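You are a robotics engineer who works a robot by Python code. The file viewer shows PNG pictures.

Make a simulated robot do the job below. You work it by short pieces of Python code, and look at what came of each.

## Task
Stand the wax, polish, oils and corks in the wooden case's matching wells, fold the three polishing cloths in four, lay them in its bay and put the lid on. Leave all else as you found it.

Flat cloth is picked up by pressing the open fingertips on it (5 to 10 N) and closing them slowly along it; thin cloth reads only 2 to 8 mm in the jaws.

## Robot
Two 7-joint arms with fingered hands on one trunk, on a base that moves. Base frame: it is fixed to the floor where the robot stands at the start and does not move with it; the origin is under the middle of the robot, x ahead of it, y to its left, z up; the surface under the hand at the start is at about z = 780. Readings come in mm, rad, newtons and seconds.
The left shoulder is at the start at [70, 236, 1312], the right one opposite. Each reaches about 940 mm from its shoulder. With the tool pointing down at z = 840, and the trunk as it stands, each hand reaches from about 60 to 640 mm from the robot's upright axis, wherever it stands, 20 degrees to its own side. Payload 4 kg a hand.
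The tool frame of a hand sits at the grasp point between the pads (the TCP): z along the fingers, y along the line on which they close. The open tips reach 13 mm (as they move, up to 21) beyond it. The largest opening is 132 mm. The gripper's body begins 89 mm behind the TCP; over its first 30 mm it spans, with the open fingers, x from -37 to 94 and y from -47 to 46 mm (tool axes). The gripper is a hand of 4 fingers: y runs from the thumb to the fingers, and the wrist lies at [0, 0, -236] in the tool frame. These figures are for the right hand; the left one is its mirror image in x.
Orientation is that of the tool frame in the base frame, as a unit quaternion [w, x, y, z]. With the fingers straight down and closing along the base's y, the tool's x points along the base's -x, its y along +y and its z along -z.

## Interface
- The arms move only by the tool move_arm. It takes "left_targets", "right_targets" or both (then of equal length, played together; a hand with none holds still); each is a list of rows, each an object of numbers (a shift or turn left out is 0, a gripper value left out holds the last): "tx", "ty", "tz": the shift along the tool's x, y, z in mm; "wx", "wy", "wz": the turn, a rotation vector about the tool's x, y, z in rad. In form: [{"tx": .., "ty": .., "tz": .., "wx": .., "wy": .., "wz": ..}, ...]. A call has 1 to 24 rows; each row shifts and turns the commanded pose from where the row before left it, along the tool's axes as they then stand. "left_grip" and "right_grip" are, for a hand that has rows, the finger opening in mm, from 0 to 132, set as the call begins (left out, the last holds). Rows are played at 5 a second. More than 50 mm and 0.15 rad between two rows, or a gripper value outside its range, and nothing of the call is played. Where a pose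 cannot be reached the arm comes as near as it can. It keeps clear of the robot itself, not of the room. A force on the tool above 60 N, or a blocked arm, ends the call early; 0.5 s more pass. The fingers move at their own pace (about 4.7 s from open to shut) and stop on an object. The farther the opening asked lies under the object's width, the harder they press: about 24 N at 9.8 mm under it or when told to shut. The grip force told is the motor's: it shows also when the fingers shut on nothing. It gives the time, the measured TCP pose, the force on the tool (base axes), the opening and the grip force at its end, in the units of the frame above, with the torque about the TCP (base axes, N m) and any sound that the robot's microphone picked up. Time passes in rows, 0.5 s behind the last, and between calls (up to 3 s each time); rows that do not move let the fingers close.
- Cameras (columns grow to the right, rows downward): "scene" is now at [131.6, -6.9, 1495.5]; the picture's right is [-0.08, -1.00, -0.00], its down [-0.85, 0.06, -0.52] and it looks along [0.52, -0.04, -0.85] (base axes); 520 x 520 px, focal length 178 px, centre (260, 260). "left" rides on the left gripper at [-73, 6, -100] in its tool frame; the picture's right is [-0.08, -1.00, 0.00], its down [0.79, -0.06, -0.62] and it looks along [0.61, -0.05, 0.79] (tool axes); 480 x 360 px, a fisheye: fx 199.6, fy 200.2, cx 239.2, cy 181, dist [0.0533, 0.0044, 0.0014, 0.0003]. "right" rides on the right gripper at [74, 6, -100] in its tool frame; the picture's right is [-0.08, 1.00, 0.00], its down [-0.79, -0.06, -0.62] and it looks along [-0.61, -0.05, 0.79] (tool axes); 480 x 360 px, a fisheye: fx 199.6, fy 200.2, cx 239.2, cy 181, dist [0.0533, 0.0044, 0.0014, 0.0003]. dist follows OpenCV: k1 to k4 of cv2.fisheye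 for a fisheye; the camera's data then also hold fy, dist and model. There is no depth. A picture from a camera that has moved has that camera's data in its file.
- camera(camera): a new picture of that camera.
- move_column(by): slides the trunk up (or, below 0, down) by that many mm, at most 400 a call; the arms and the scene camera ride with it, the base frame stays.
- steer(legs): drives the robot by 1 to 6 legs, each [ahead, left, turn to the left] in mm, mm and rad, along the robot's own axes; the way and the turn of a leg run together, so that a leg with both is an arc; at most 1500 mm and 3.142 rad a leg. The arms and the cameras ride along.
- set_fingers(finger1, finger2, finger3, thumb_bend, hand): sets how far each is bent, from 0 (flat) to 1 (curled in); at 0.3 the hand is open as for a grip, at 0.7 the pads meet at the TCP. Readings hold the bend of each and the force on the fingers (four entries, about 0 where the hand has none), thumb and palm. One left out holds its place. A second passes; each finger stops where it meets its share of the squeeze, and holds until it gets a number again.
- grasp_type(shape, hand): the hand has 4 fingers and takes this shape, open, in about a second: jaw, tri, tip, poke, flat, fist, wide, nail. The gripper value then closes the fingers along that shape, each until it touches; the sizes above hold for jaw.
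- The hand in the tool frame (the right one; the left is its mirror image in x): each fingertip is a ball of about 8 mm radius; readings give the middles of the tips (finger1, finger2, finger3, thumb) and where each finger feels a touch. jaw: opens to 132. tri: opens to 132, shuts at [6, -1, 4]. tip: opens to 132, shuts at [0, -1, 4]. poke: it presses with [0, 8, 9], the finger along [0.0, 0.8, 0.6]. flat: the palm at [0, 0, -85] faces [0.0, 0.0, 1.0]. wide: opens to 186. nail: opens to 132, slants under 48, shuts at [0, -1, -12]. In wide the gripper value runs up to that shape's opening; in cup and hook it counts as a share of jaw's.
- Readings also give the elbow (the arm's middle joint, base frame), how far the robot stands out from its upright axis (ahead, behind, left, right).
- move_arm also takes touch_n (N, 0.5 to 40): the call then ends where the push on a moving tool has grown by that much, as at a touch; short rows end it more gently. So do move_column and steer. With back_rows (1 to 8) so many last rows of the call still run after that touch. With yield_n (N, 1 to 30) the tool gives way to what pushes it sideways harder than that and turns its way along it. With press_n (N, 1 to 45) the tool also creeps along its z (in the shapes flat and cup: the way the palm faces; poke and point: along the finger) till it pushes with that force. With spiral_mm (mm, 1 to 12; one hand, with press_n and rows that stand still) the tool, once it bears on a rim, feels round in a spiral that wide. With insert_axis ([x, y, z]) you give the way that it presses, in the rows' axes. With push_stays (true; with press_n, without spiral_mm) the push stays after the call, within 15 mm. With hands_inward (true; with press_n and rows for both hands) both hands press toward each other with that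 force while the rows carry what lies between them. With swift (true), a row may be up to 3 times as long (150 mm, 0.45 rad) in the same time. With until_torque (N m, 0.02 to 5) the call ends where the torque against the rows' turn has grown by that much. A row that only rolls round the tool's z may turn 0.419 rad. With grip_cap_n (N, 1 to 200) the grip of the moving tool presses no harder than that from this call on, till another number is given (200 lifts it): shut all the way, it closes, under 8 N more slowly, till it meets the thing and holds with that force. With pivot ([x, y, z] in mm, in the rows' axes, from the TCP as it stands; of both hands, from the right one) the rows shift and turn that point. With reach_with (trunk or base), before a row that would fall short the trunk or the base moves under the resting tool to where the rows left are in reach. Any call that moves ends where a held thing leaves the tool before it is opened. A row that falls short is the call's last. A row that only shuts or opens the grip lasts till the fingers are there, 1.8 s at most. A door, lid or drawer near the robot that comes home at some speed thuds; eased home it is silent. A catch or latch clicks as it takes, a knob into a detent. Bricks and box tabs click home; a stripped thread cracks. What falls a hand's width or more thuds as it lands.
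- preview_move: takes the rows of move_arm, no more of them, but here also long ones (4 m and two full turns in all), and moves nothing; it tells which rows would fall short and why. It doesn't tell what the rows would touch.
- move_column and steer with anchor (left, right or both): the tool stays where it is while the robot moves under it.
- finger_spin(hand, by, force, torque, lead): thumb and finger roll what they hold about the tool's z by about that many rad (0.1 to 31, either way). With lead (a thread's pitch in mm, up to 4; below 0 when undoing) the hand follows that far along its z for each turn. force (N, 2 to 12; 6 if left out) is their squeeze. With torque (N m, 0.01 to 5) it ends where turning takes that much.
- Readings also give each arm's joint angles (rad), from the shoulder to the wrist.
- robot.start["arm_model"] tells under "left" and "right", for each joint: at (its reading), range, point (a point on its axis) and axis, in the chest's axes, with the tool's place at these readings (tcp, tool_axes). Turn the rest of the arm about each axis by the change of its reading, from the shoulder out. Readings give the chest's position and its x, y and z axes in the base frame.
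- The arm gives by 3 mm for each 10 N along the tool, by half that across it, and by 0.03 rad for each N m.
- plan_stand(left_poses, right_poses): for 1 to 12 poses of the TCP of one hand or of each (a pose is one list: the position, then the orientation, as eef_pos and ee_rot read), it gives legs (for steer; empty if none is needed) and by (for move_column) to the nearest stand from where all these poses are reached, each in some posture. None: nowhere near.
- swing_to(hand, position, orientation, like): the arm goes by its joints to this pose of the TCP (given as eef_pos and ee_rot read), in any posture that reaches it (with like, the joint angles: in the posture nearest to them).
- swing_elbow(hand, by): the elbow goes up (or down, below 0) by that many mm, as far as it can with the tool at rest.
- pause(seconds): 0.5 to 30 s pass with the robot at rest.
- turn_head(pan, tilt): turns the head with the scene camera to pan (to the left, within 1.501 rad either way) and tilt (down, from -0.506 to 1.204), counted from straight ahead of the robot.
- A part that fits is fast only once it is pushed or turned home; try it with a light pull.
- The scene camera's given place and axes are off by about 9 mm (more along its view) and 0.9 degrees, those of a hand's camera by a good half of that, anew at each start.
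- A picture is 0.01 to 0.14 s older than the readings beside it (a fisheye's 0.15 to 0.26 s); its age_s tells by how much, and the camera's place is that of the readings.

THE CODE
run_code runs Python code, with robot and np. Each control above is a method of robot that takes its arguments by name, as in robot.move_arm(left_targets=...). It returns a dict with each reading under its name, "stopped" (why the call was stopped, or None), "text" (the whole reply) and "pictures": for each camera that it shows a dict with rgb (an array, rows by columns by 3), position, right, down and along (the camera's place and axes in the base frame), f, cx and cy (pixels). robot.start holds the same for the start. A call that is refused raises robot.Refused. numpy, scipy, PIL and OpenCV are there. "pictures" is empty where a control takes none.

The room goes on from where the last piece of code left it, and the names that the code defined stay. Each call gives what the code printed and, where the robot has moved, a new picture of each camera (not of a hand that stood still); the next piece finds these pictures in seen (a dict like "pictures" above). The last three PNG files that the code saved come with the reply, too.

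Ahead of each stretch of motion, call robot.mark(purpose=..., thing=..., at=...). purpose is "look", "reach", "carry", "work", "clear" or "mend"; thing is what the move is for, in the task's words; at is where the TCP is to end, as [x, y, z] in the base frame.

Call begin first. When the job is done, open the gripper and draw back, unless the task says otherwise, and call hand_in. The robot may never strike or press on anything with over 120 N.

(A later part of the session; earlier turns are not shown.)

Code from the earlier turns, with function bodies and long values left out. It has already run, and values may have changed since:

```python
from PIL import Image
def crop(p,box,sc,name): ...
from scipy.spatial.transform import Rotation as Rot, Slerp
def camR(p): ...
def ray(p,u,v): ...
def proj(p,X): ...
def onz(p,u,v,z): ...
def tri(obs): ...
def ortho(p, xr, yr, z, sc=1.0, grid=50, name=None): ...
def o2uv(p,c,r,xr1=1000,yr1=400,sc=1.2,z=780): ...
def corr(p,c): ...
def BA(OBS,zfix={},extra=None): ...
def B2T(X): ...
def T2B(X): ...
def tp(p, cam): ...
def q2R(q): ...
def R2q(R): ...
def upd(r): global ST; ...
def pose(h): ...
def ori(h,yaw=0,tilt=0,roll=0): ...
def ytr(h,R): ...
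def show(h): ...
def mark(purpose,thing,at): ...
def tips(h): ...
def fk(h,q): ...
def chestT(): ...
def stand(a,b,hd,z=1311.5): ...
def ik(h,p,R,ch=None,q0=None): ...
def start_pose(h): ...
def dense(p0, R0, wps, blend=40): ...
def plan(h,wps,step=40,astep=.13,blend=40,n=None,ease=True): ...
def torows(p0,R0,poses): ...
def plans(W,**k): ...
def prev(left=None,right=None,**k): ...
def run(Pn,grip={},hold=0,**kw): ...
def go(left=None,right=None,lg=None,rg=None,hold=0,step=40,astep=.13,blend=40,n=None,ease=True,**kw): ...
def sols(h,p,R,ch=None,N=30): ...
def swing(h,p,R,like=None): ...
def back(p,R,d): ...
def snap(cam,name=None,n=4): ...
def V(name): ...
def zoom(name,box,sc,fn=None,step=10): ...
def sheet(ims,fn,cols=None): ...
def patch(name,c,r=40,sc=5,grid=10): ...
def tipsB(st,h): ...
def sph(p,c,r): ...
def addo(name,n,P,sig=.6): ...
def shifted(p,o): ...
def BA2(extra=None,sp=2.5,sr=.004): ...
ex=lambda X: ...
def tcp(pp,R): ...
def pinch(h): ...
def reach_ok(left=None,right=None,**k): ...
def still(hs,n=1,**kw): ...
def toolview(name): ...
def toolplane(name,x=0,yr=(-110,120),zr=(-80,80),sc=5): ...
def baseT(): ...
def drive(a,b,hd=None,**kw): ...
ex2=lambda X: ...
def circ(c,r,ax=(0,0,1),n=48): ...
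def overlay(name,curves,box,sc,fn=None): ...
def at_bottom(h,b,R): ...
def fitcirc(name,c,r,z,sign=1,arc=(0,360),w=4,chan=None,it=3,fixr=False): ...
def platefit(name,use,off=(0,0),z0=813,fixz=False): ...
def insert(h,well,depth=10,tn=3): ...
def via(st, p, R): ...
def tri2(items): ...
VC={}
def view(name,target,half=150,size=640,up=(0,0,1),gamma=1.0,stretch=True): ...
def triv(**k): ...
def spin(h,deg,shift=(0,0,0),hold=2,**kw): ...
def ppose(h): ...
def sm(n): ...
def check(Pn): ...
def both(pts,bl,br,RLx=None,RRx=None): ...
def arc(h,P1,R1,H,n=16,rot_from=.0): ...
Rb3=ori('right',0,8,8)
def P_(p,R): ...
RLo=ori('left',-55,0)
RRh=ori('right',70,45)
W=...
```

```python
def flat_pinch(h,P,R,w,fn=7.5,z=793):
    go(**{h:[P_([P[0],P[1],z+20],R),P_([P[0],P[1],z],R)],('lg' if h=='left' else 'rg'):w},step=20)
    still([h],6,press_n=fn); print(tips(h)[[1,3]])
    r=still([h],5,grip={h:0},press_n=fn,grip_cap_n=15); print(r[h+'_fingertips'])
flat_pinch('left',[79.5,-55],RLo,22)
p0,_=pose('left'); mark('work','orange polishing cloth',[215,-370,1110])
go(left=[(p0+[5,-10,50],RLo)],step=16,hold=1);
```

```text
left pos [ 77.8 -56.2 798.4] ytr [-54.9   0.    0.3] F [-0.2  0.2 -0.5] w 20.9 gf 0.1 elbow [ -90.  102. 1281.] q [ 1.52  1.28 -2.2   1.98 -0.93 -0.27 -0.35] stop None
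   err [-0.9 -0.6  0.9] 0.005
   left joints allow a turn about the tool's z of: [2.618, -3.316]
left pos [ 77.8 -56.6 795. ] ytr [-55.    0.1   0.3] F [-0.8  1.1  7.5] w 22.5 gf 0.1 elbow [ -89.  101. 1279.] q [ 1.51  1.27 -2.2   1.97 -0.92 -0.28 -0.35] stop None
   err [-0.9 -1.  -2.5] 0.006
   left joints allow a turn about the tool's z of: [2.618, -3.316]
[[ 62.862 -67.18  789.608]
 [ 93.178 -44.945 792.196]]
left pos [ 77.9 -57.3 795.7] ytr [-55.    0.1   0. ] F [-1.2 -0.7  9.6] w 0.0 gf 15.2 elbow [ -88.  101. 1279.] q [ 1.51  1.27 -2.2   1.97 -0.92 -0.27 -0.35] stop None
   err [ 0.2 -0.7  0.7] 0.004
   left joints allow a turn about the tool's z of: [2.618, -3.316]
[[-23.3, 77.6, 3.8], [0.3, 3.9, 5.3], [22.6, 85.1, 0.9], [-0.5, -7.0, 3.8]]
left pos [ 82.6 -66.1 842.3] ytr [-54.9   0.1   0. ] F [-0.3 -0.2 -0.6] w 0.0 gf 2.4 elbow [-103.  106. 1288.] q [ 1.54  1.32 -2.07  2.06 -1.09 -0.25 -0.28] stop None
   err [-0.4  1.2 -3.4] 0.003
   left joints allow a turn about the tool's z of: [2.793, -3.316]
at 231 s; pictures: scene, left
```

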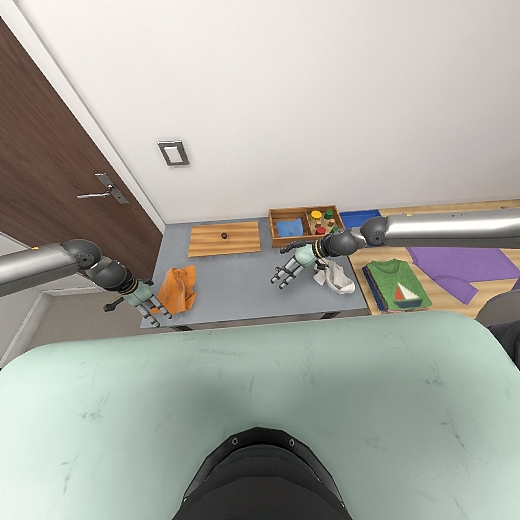

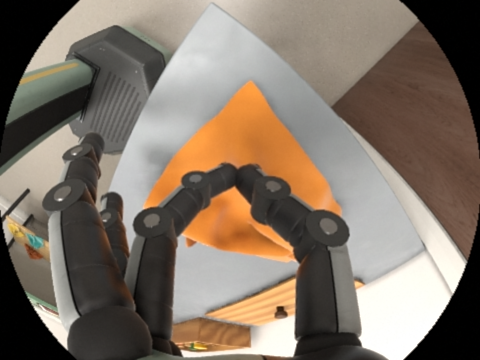

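```python
snap('left','l47'); c=onz(V('l47'),250.5,79.5,783); print(c)
mark('mend','orange polishing cloth',[86,-64,795])
P=c[:2]+39*np.array([.59,-.81]); print(P)
go(left=[P_([P[0],P[1],815],RLo),P_([P[0],P[1],793],RLo)],lg=38,n=7)
still(['left'],6,press_n=8); print(tips('left')[[1,3]]); snap('left','l48',1)
r=still(['left'],5,grip={'left':14},press_n=8); print(r['left_fingertips']); snap('left','l49',1)
sheet([zoom('l48',(160,90,320,230),4),zoom('l49',(160,90,320,230),4)],'a.png')
```

```text
[ 60.813 -22.388 783.   ]
[ 83.823 -53.978]
left pos [ 83.3 -53.6 795.3] ytr [-54.9   0.1   0. ] F [-0.6  0.3  2.2] w 37.4 gf 0.0 elbow [ -92.  101. 1273.] q [ 1.43  1.28 -2.1   1.95 -0.95 -0.27 -0.37] stop None
   err [ 0.3  1.  -2.2] 0.003
   left joints allow a turn about the tool's z of: [2.618, -3.316]
left pos [ 83.5 -53.3 794.9] ytr [-54.9   0.1   0.1] F [-1.4  0.7  8.2] w 38.4 gf 0.0 elbow [ -92.  101. 1273.] q [ 1.42  1.28 -2.09  1.94 -0.95 -0.27 -0.37] stop None
   err [ 0.5  1.2 -2.6] 0.004
   left joints allow a turn about the tool's z of: [2.618, -3.316]
[[ 61.259 -69.    789.431]
 [106.51  -37.394 791.071]]
left pos [ 84.  -53.1 793.1] ytr [-55.   -0.3   0.4] F [0.4 2.  8. ] w 11.1 gf 1.5 elbow [ -89.  100. 1272.] q [ 1.42  1.27 -2.09  1.94 -0.95 -0.28 -0.37] stop None
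   err [ 0.5  0.3 -1.8] 0.007
   left joints allow a turn about the tool's z of: [2.618, -3.316]
[[-23.2, 88.8, -0.1], [0.4, 7.8, 3.3], [23.2, 86.3, -0.2], [0.4, -11.1, 1.4]]
at 236 s; pictures: scene, left, a.png
```

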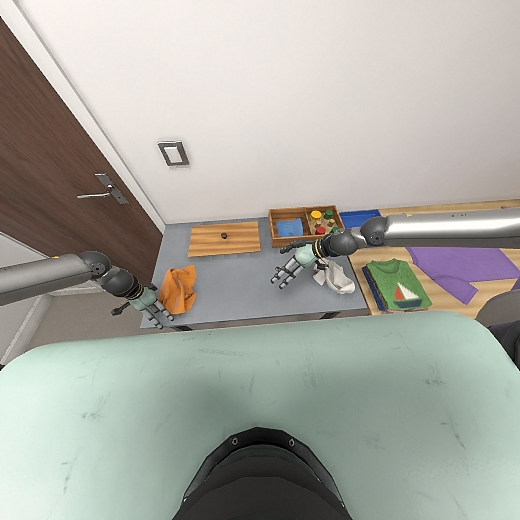

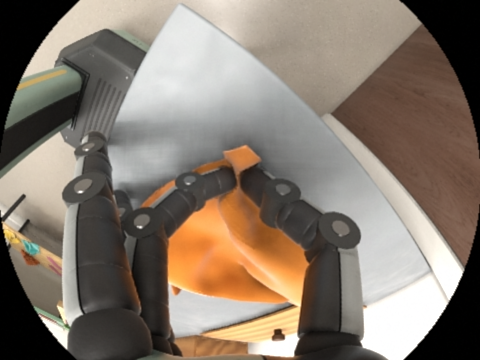

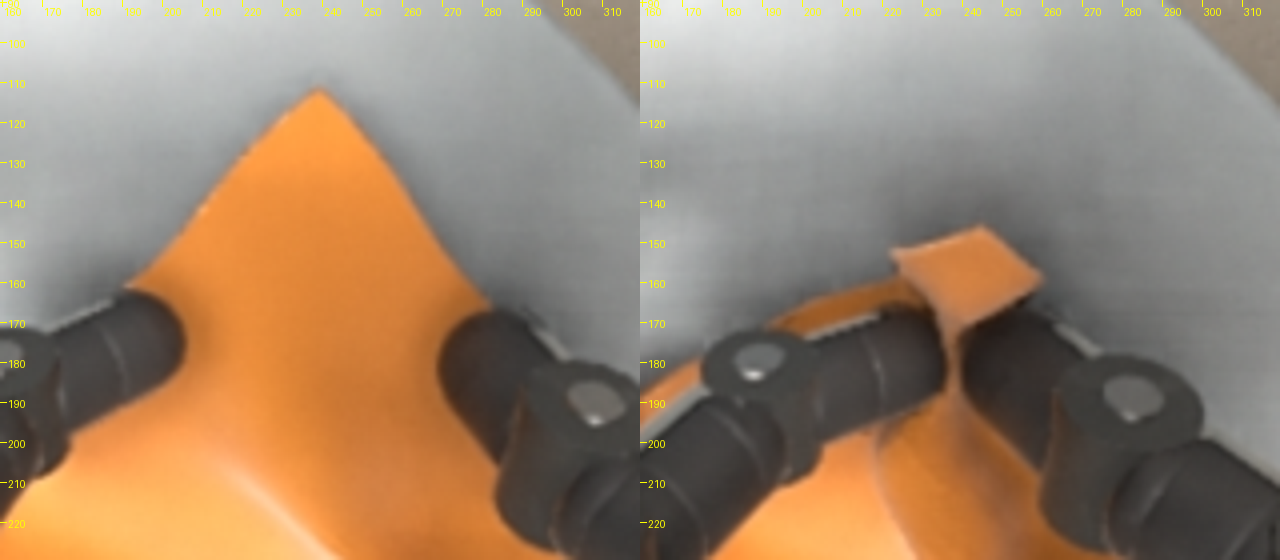

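```python
r=still(['left'],3,grip={'left':0},grip_cap_n=15); print(r['left_fingertips'])
p0,_=pose('left'); RLb=ori('left',-70,0)
mark('work','orange polishing cloth',[200,-350,1115])
W=dict(left=[(p0+[15,-20,90],RLo),(np.array([160,-200,1090]),RLb),(np.array([200,-350,1115]),RLb)])
if reach_ok(**W,step=30):
    go(**W,step=30,hold=5,blend=60)
    snap('right','r50'); snap('left','l50'); snap('scene','s50')
    sheet([view('r50',(200,-360,920),190),view('l50',(200,-350,900),110,up=(1,0,0)),view('s50',(200,-350,900),150)],'a.png',2)
```

```text
left pos [ 84.2 -53.4 793.3] ytr [-54.9  -0.2   0.3] F [0.5 1.5 8.9] w 8.6 gf 15.0 elbow [ -89.  100. 1272.] q [ 1.42  1.27 -2.09  1.94 -0.95 -0.28 -0.37] stop None
   err [ 0.2 -0.3  0.2] 0.003
   left joints allow a turn about the tool's z of: [2.618, -3.316]
[[-23.0, 85.2, 0.2], [0.4, 7.8, 3.3], [23.7, 84.5, 1.9], [-0.2, -10.1, 0.8]]
left pos [ 200.1 -349.  1111.7] ytr [-70.1   0.   -0.1] F [-0.3  0.2 -0.8] w 7.5 gf 15.1 elbow [  59.  -97. 1484.] q [ 2.19  0.45 -1.99  1.94 -1.25  0.47  0.22] stop None
   err [ 0.1  1.  -3.3] 0.003
   left joints allow a turn about the tool's z of: [3.316, -2.793]
at 243 s; pictures: scene, left, a.png
```

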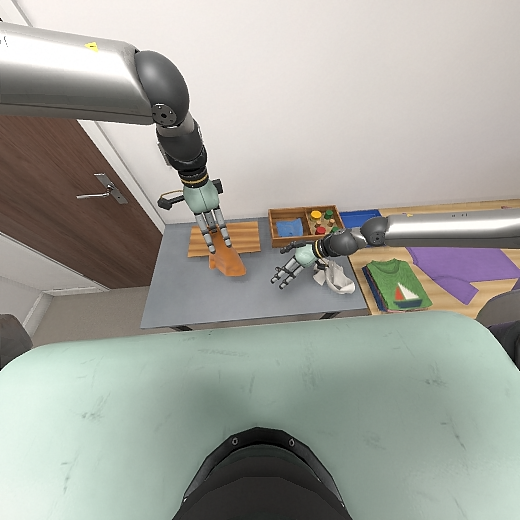

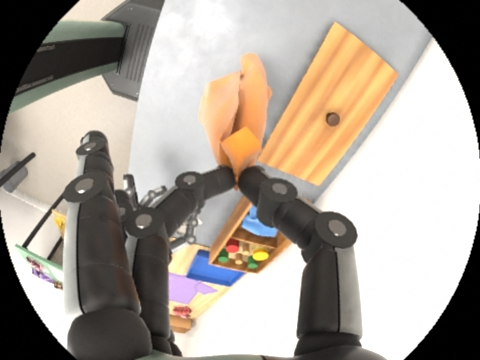

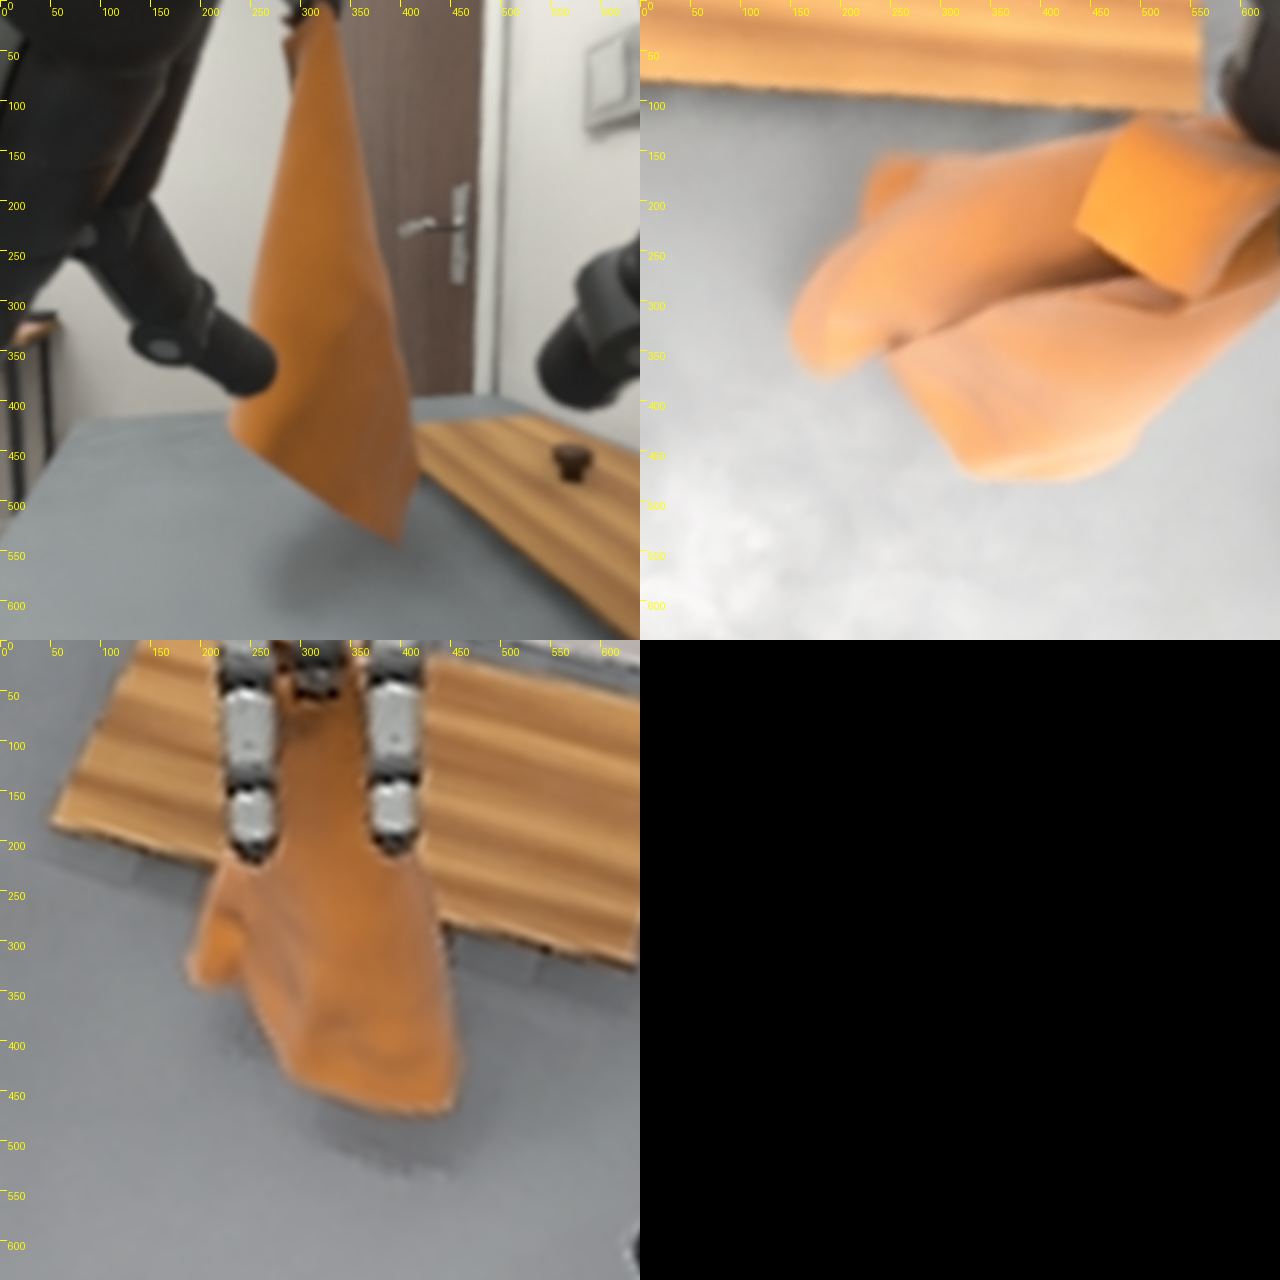

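```python
spin('left',150,shift=(25,-30,0),hold=5)
snap('right','r51',6); snap('left','l51'); snap('scene','s51',8)
sheet([view('r51',(215,-385,900),130),view('l51',(215,-385,900),100,up=(1,0,0)),view('s51',(215,-385,900),120)],'a.png',2)
```

```text
Traceback (most recent call last):
  File "code91", line 2, in <module>
    spin('left',150,shift=(25,-30,0),hold=5)
    ~~~~^^^^^^^^^^^^^^^^^^^^^^^^^^^^^^^^^^^^
  File "code65", line 6, in spin
    return run({h:[(p0+np.array(shift)*x,Rot.from_euler('z',deg*x,degrees=True)*R0) for x in s]},hold=hold,**kw)
  File "code7", line 72, in run
    r=upd(robot.move_arm(**a,**kw))
          ~~~~~~~~~~~~~~^^^^^^^^^^
Refused: row 1 steps farther than a row can; nothing moved
at 246 s; pictures: scene
```

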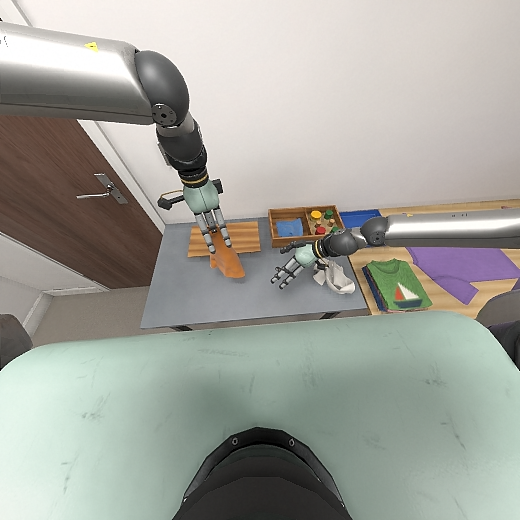

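```python
snap('right','r51',6); snap('left','l51'); snap('scene','s51',8)
sheet([view('r51',(200,-360,920),190),view('l51',(200,-350,900),110,up=(1,0,0)),view('s51',(200,-350,900),150)],'a.png',2)
```

```text
at 246 s; pictures: a.png
```

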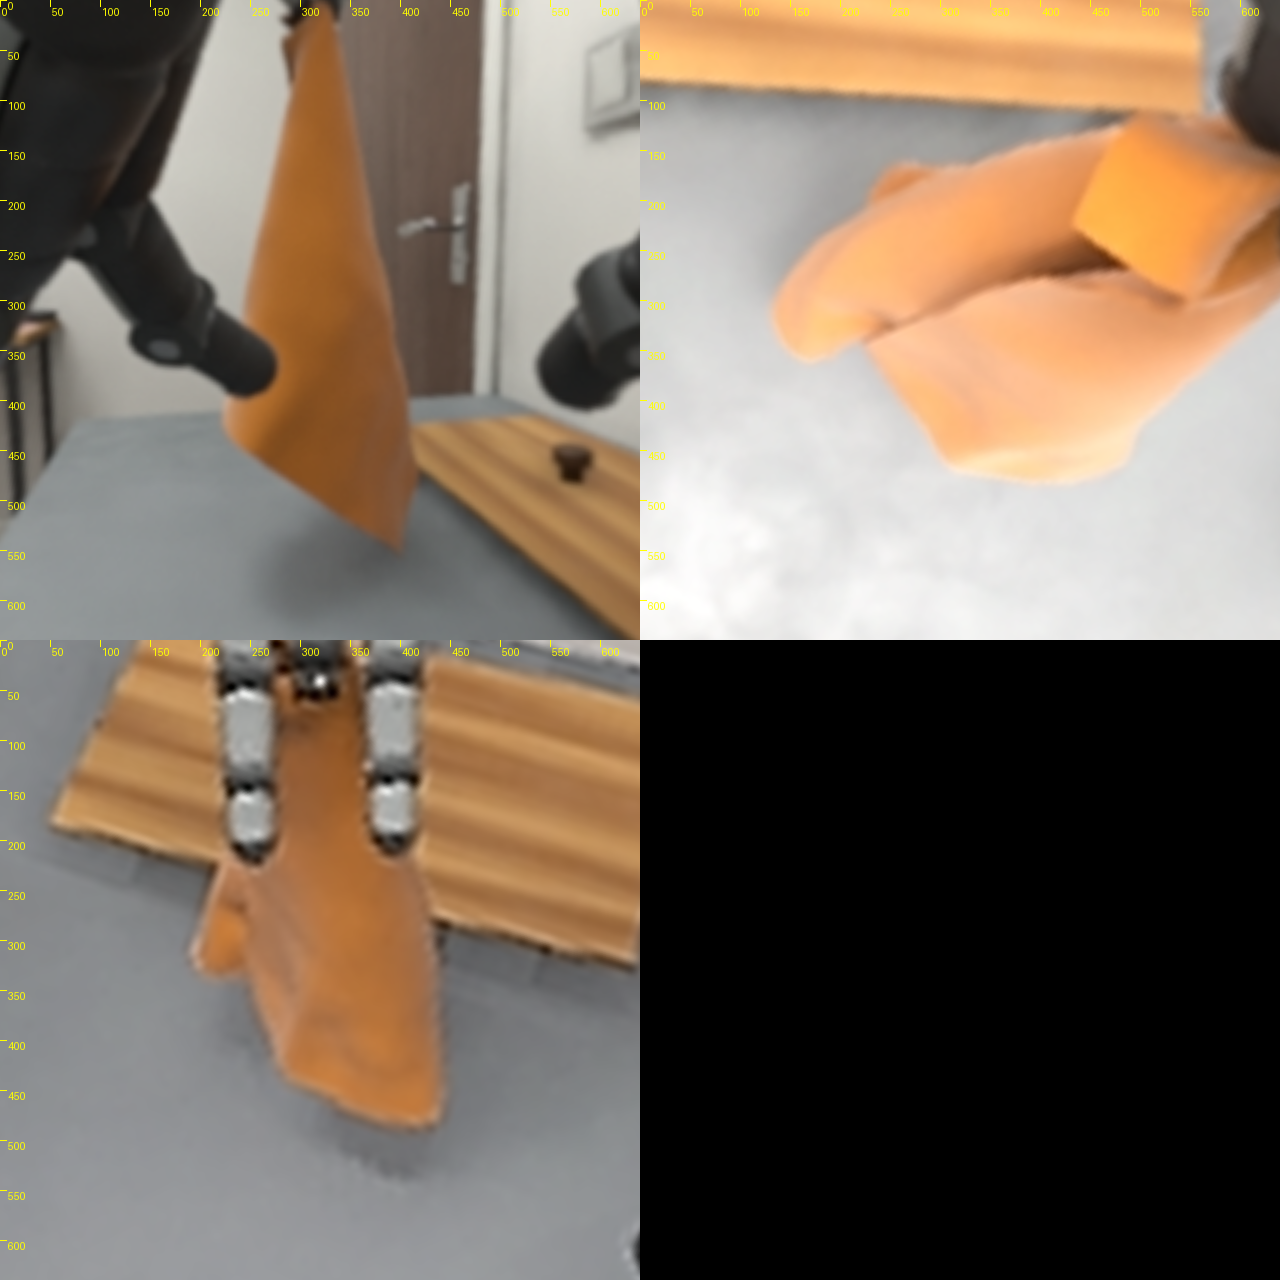

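```python
spin('left',150,hold=6)
snap('right','r52',6); snap('left','l52'); snap('scene','s52',8)
sheet([view('r52',(190,-355,900),130),view('l52',(190,-355,900),100,up=(1,0,0)),view('s52',(190,-355,900),120)],'a.png',2)
```

```text
left pos [ 199.6 -348.8 1112.6] ytr [79.9 -0.4  0.4] F [-0.3  0.  -0.9] w 7.5 gf 15.1 elbow [  60.  -95. 1482.] q [ 2.18  0.46 -1.98  1.93 -1.26  0.47  2.83] stop None
   err [-0.4  1.2 -2.4] 0.01
   left joints allow a turn about the tool's z of: [5.934, -0.175]
at 250 s; pictures: scene, left, a.png
```

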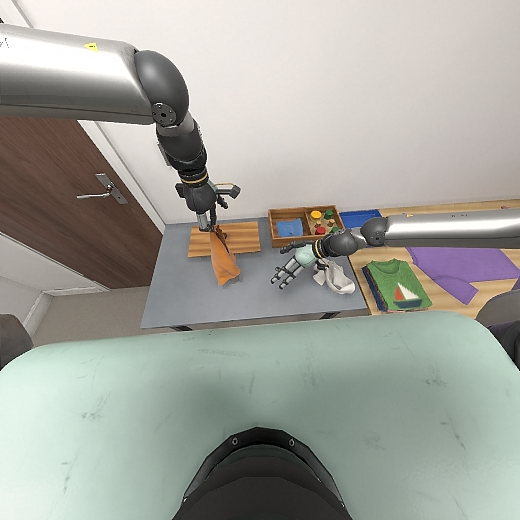

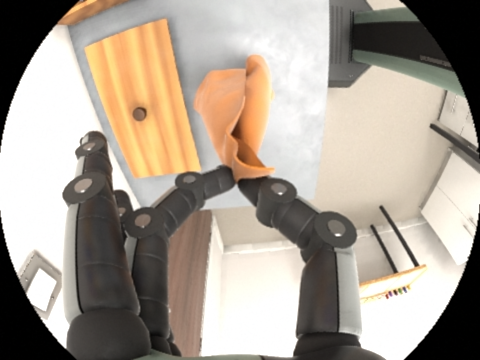

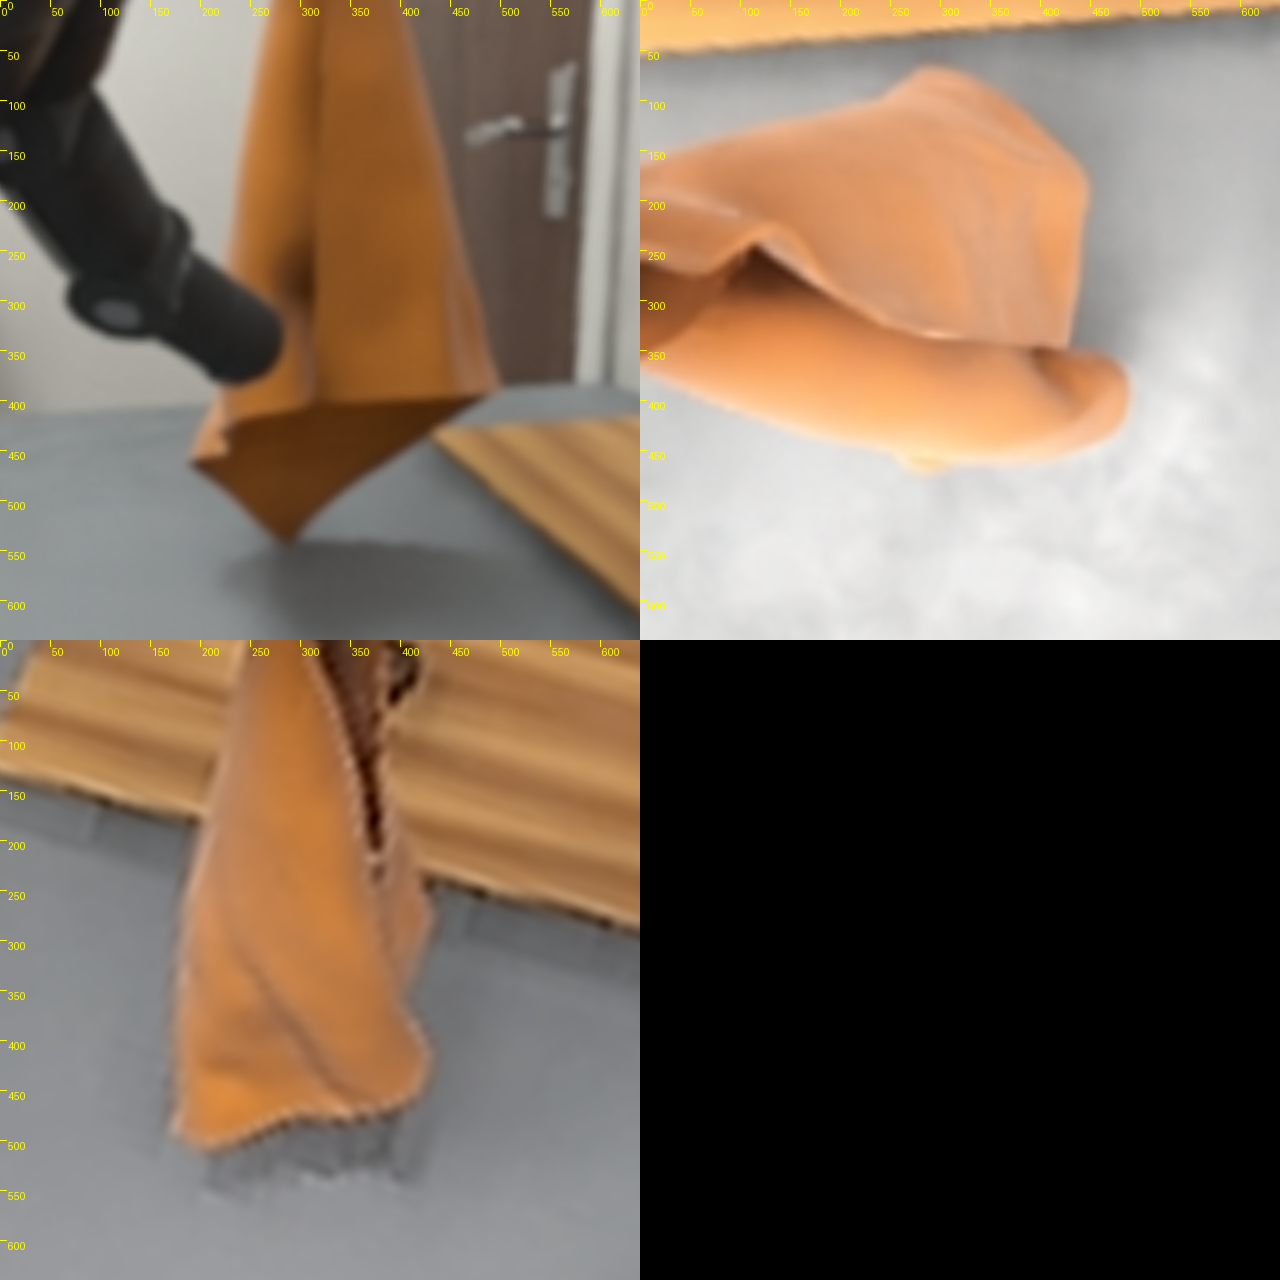

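```python
K,res=triv(r52=(315,405),l52=(428,346)); print(K,res)
K2,res=triv(r52=(455,394),l52=(449,185)); print(K2,res)
print(triv(r52=(225,420),l52=(470,432)))
print(triv(r52=(288,543),s52=(200,505)))
def Rzy(z,y):
    z=np.array(z,float); z/=np.linalg.norm(z); y=np.array(y,float); y-=z*(y@z); y/=np.linalg.norm(y); return Rot.from_matrix(np.array([np.cross(y,z),y,z]).T)
RA=Rzy([0,np.cos(np.radians(28)),np.sin(np.radians(28))],[0,0,-1])
pl,Rl0=start_pose('left')
for dz in [130,150]:
    Pk=K+[18,0,dz+10]
    print(reach_ok(left=[(pl+[0,0,dz],Rl0)],right=[P_(Pk+[0,-60,-25],RA),P_(Pk,RA)]))
    q,e,pt=ik('right',tcp(Pk,RA),RA); print(q,e,pt[3],pt[5])
```

```text
[ 181.362 -385.904  873.06 ] [array([-0.2, -0. ]), array([ 0.1, -0.3])]
[ 234.059 -393.044  876.238] [array([ 0.2, -0. ]), array([-0.1,  0.2])]
(array([ 149.768, -399.269,  872.642]), [array([9.2, 0.9]), array([-1.3,  9.7])])
(array([ 172.151, -310.059,  779.218]), [array([-24.3,  13.2]), array([  7.5, -29.7])])
True
[ 0.801  0.438 -1.787  1.233  0.976  0.964 -1.694] 0.006538078721748314 [  18.201 -814.179 1074.618] [ 199.286 -598.079  899.187]
True
[ 0.861  0.468 -1.839  1.31   0.987  0.903 -1.696] 0.005725751471858119 [  27.565 -824.359 1090.052] [ 199.287 -598.078  919.186]
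at 250 s; pictures: scene
```

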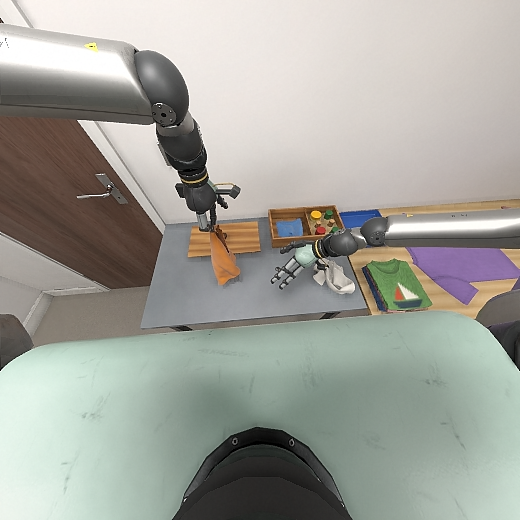

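```python
dz=140; Pk=K+[18,0,dz+10]
W=dict(left=[(pl+[0,0,dz],Rl0)],right=[P_(Pk+[0,-65,-30],RA)])
mark('reach','orange polishing cloth',tcp(Pk,RA))
go(**W,rg=36,hold=5,astep=.14)
snap('right','r53',6); snap('left','l53'); snap('scene','s53',8)
sheet([view('r53',K+[15,0,dz],70),view('l53',K+[15,-15,dz],90,up=(1,0,0)),view('s53',K+[15,-15,dz],120)],'a.png',2)
```

```text
left pos [ 199.9 -348.  1251.7] ytr [79.8 -0.5  0.3] F [-0.2  0.1 -0.8] w 7.5 gf 15.3 elbow [ -11. -125. 1574.] q [ 2.54  0.36 -2.1   1.78 -1.26  0.85  2.7 ] stop None
   err [-0.1  2.  -3.3] 0.011
right pos [ 198.1 -453.5  991.5] ytr [ 180.     0.3 -118.2] F [-2.6 -0.8  1.3] w 35.0 gf 0.0 elbow [   0. -837. 1069.] q [ 0.75  0.51 -1.77  1.17  1.14  1.07 -1.53] stop None
   err [-1.2  0.9  1.4] 0.007
   left joints allow a turn about the tool's z of: [5.934, -0.349] | right joints allow a turn about the tool's z of: [6.283, -1.571]
at 255 s; pictures: scene, right, left, a.png
```

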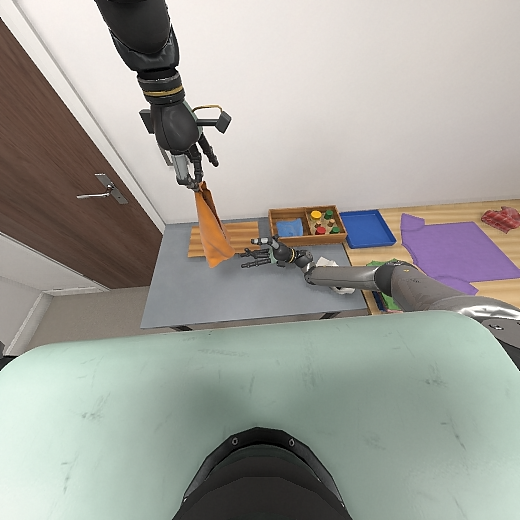

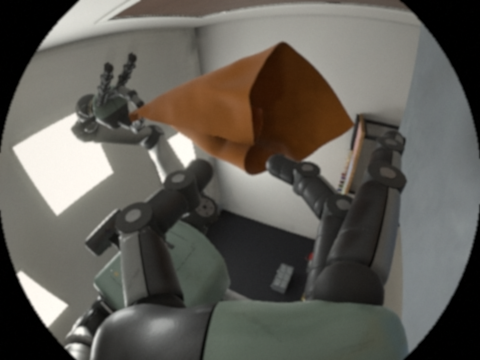

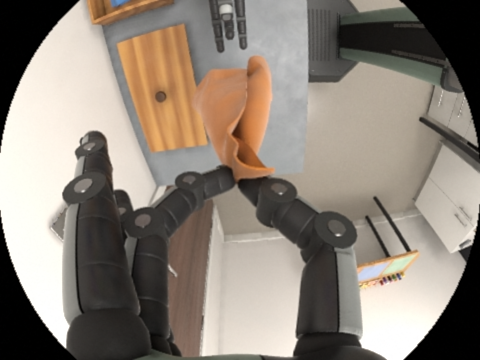

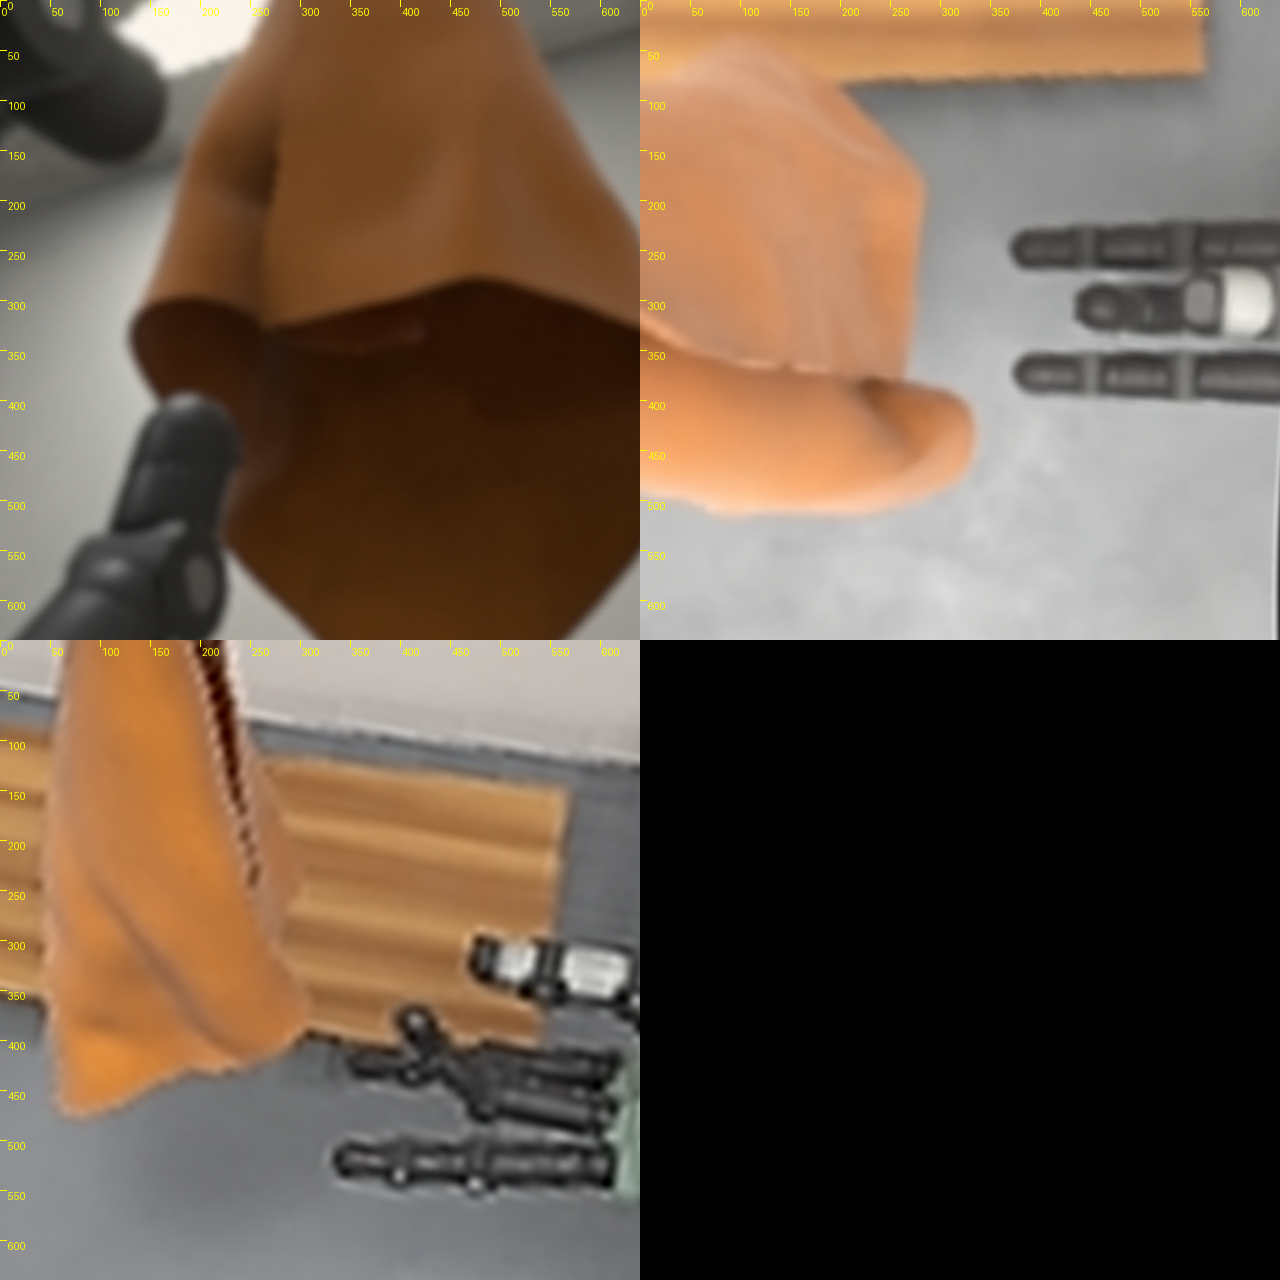

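```python
snap('right','r53',16)
I=view('r53',K+[15,0,dz],45,size=900); A_=np.array(I).astype(float); I=Image.fromarray((255*(np.clip(A_/140,0,1))**.55).astype(np.uint8)); I.save('a.png')
view('l53',K+[15,-15,dz],90,up=(1,0,0))
print(V('r53')['position'],tips('right')[[1,3]])
```

```text
[ 274.085 -543.863  936.294] [[ 198.745 -436.994  971.534]
 [ 198.372 -462.224 1017.238]]
at 255 s; pictures: a.png
```

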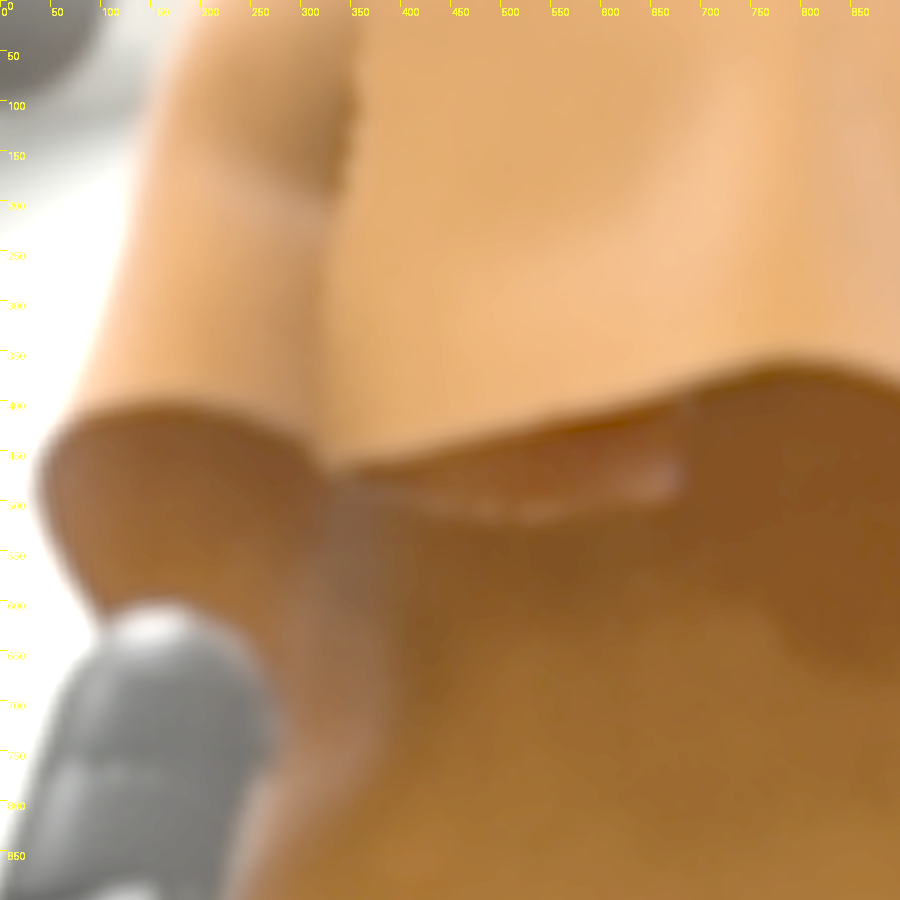

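```python
K,res=triv(r53=(325,468),l53=(266,377)); print(K,res)
K2,res=triv(r53=(790,357),l53=(284,185)); print(K2,res)
for uv in [(400,492),(480,510),(560,515),(620,503),(675,495)]:
    print(uv,[onz(VC['r53'],*uv,z).round(0) for z in (K[2]-3,K[2]+2)])
for uv in [(400,457),(500,433),(600,408)]: print('outer',uv,onz(VC['r53'],*uv,K[2]+1).round(0))
```

```text
[ 180.935 -385.44  1014.179] [array([-6.5, -0. ]), array([-1.2, -2.1])]
[ 233.727 -390.891 1013.24 ] [array([ 7.9, -1.9]), array([0.5, 2.5])]
(400, 492) [array([ 189., -382., 1011.]), array([ 183., -372., 1016.])]
(480, 510) [array([ 194., -374., 1011.]), array([ 189., -363., 1016.])]
(560, 515) [array([ 201., -369., 1011.]), array([ 196., -358., 1016.])]
(620, 503) [array([ 208., -370., 1011.]), array([ 204., -358., 1016.])]
(675, 495) [array([ 214., -369., 1011.]), array([ 210., -357., 1016.])]
outer (400, 457) [ 189. -382. 1015.]
outer (500, 433) [ 201. -383. 1015.]
outer (600, 408) [ 212. -384. 1015.]
at 255 s; pictures: none, as the robot has not moved
```

```python
Pk=np.array([203.5,-386,1026.5])
go(right=[P_(Pk+[0,-20,-14],RA),P_(Pk+[0,0,-4],RA),P_(Pk,RA)],step=16,blend=6,hold=2)
snap('right','r54',6); snap('left','l54')
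def bright(I,m=150,g=.6): A_=np.array(I).astype(float); return Image.fromarray((255*(np.clip(A_/m,0,1))**g).astype(np.uint8))
sheet([bright(view('r54',Pk,50)),view('l54',Pk,70,up=(1,0,0))],'a.png',2)
```

```text
right pos [ 202.2 -388.3 1024.4] ytr [ 180.     0.3 -118.2] F [-2.6 -0.9  1.4] w 35.0 gf 0.0 elbow [  31. -818. 1089.] q [ 0.87  0.45 -1.88  1.28  1.05  0.89 -1.65] stop None
   err [-1.3  1.2  0.9] 0.007
   right joints allow a turn about the tool's z of: [6.109, -1.571]
at 257 s; pictures: scene, right, a.png
```

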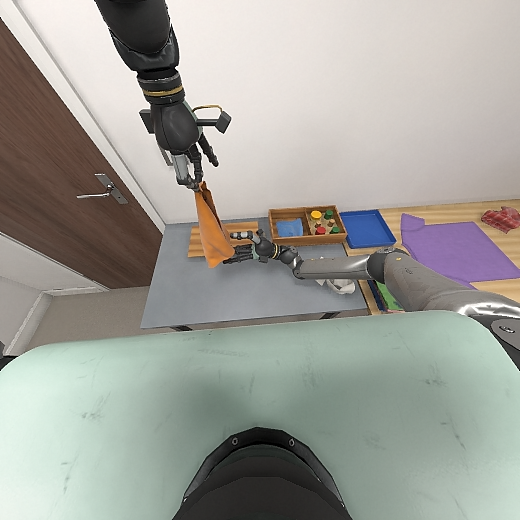

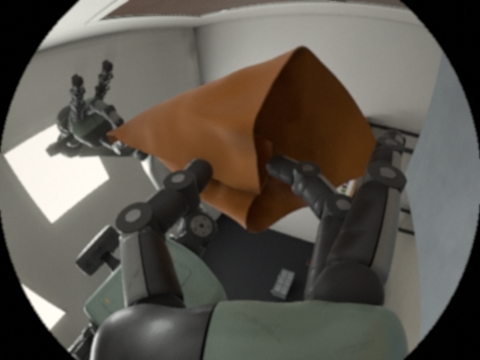

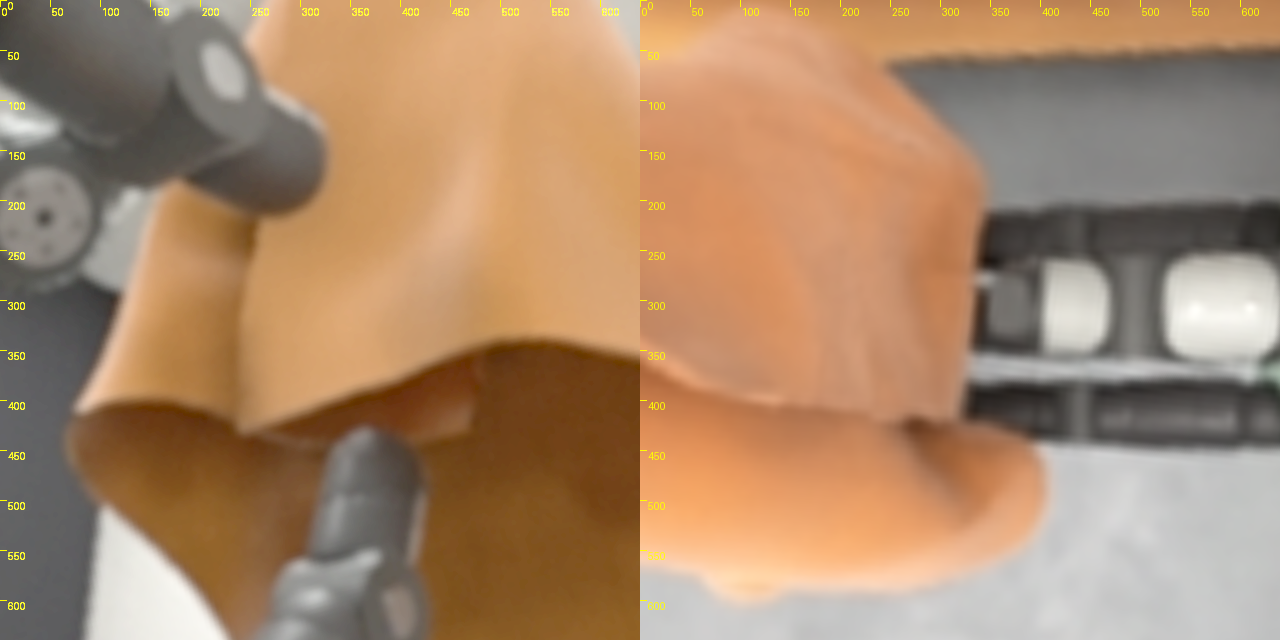

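```python
r=run({'right':[P_(Pk+[0,0,2],RA),P_(Pk+[0,-1,4],RA)]},grip={'right':0},grip_cap_n=12,hold=6)
print(r['right_fingertips'])
r=go(right=[P_(Pk+[5,-45,15],RA)],n=4,hold=3); print(r['right_fingertips'])
snap('right','r55',6); snap('left','l55')
sheet([bright(view('r55',pinch('right'),60)),view('l55',pinch('right'),90,up=(1,0,0))],'a.png',2)
```

```text
right pos [ 202.8 -389.3 1028.7] ytr [ 180.     0.3 -118.2] F [-2.6 -0.8  1.4] w 0.0 gf 12.0 elbow [  32. -821. 1093.] q [ 0.88  0.46 -1.88  1.3   1.05  0.88 -1.66] stop None
   err [-0.7  1.2  1.2] 0.007
   right joints allow a turn about the tool's z of: [6.109, -1.571]
[[22.7, 97.0, -6.9], [0.0, 6.0, 7.6], [-22.7, 98.2, -9.3], [-0.3, -10.3, 4.3]]
right pos [ 208.1 -433.8 1040.1] ytr [-179.9    0.4 -118.3] F [-2.4 -0.3  1.6] w 0.0 gf 12.1 elbow [  27. -849. 1106.] q [ 0.9   0.55 -1.89  1.34  1.1   0.92 -1.59] stop None
   err [-0.4  0.8  1.6] 0.008
   right joints allow a turn about the tool's z of: [6.109, -1.571]
[[22.7, 76.9, 4.0], [0.0, 6.0, 7.6], [-22.9, 79.9, 3.0], [-0.3, -10.3, 4.3]]
at 262 s; pictures: scene, right, a.png
```

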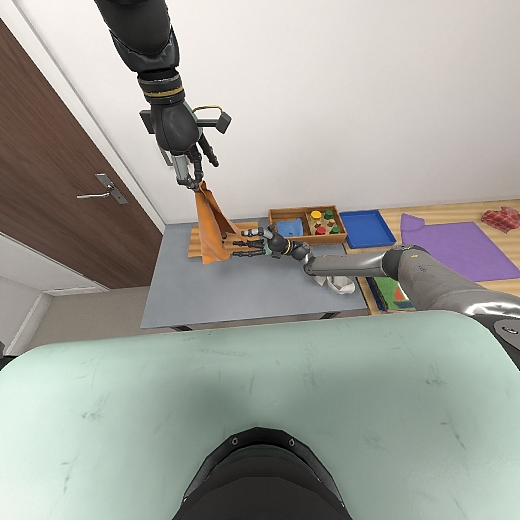

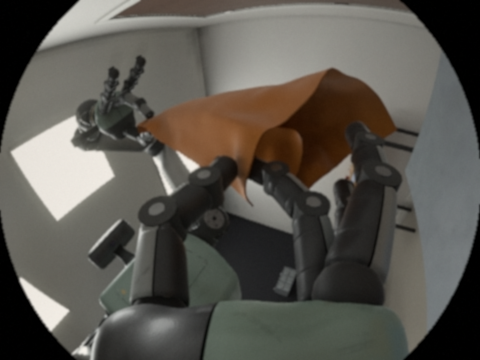

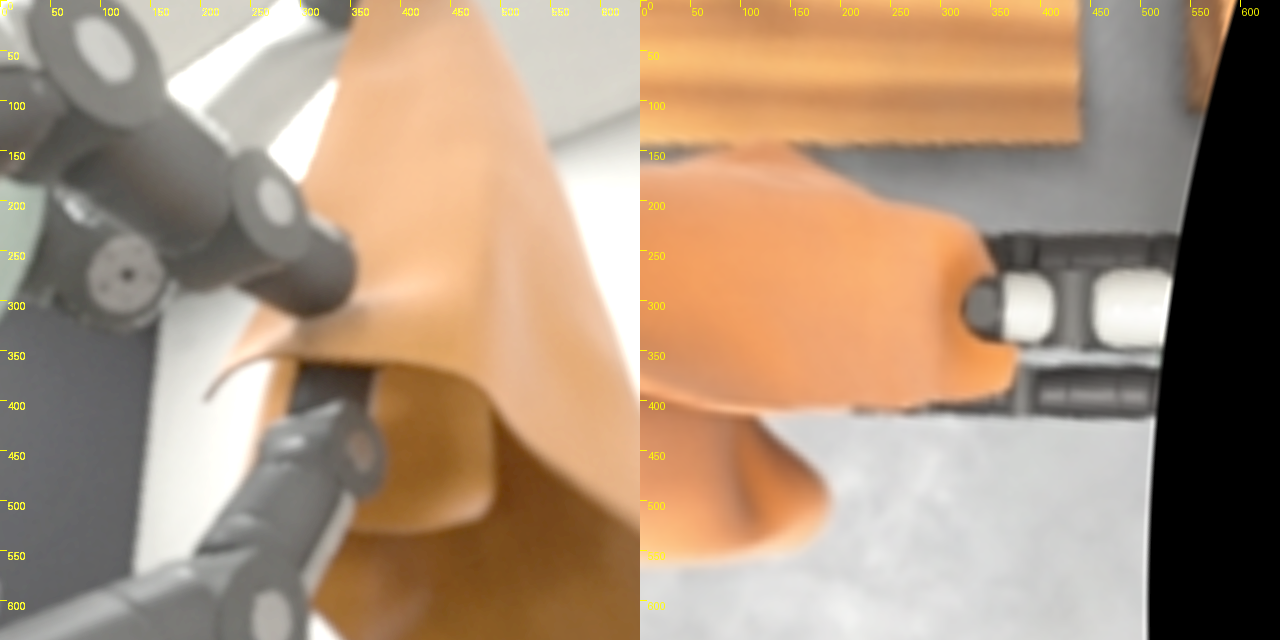

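```python
def spread(PL1,PR1,dyawL=None,dyawR=None,RL1=None,RR1=None,n=24,slack=12,anchor='left'):
    PL0,RL0=ppose('left'); PR0,RR0=ppose('right'); PL1=np.array(PL1,float); PR1=np.array(PR1,float)
    d0=PR0-PL0; d1=PR1-PL1; print(np.linalg.norm(d0)); Pn={'left':[],'right':[]}
    u0=d0/np.linalg.norm(d0); u1=d1/np.linalg.norm(d1); om=np.arccos(u0@u1)
    for s in sm(n):
        u=(np.sin((1-s)*om)*u0+np.sin(s*om)*u1)/np.sin(om); rad=np.linalg.norm(d0)*(1-s)+np.linalg.norm(d1)*s-slack*np.sin(np.pi*s)
        if anchor=='left': pl=PL0+(PL1-PL0)*s; pr=pl+u*rad
        else: pr=PR0+(PR1-PR0)*s; pl=pr-u*rad
        Rl=Rot.from_euler('z',dyawL*s,degrees=True)*RL0 if dyawL is not None else Slerp([0,1],Rot.concatenate([RL0,RL1]))(s)
        Rr_=Rot.from_euler('z',dyawR*s,degrees=True)*RR0 if dyawR is not None else Slerp([0,1],Rot.concatenate([RR0,RR1]))(s)
        Pn['left'].append(P_(pl,Rl)); Pn['right'].append(P_(pr,Rr_))
    return Pn
Pn=spread([280,-340,1065],[280,-552,1065],dyawL=-170,RR1=ori('right',90,5))
if check(Pn):
    mark('work','orange polishing cloth',Pn['right'][-1][0])
    run(Pn,hold=3)
    snap('right','r56'); snap('left','l56'); snap('scene','s56')
    sheet([view('s56',(280,-450,940),220),view('l56',(280,-450,940),200,up=(1,0,0)),view('r56',pinch('right'),70),view('l56',pinch('left'),70)],'a.png',2)
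```

```text
224.41061190724304
left pos [ 279.2 -340.2 1069.4] ytr [-89.9   0.1  -0.1] F [-0.3 -0.4 -1.2] w 7.3 gf 14.2 elbow [  80. -139. 1476.] q [ 2.15  0.32 -2.21  1.66 -1.08  0.5  -0.28] stop None
   err [ 0.2 -0.2 -0.1] 0.002
right pos [ 277.9 -551.3 1070.5] ytr [90.1  5.1 -0. ] F [0.2 0.3 0. ] w 0.0 gf 11.8 elbow [  90. -797. 1449.] q [ 2.05  0.38 -2.06  1.65 -1.15  0.45 -0.3 ] stop None
   err [-1.1  1.1  1. ] 0.002
   left joints allow a turn about the tool's z of: [2.793, -3.316] | right joints allow a turn about the tool's z of: [3.316, -2.967]
at 271 s; pictures: scene, right, left, a.png
```

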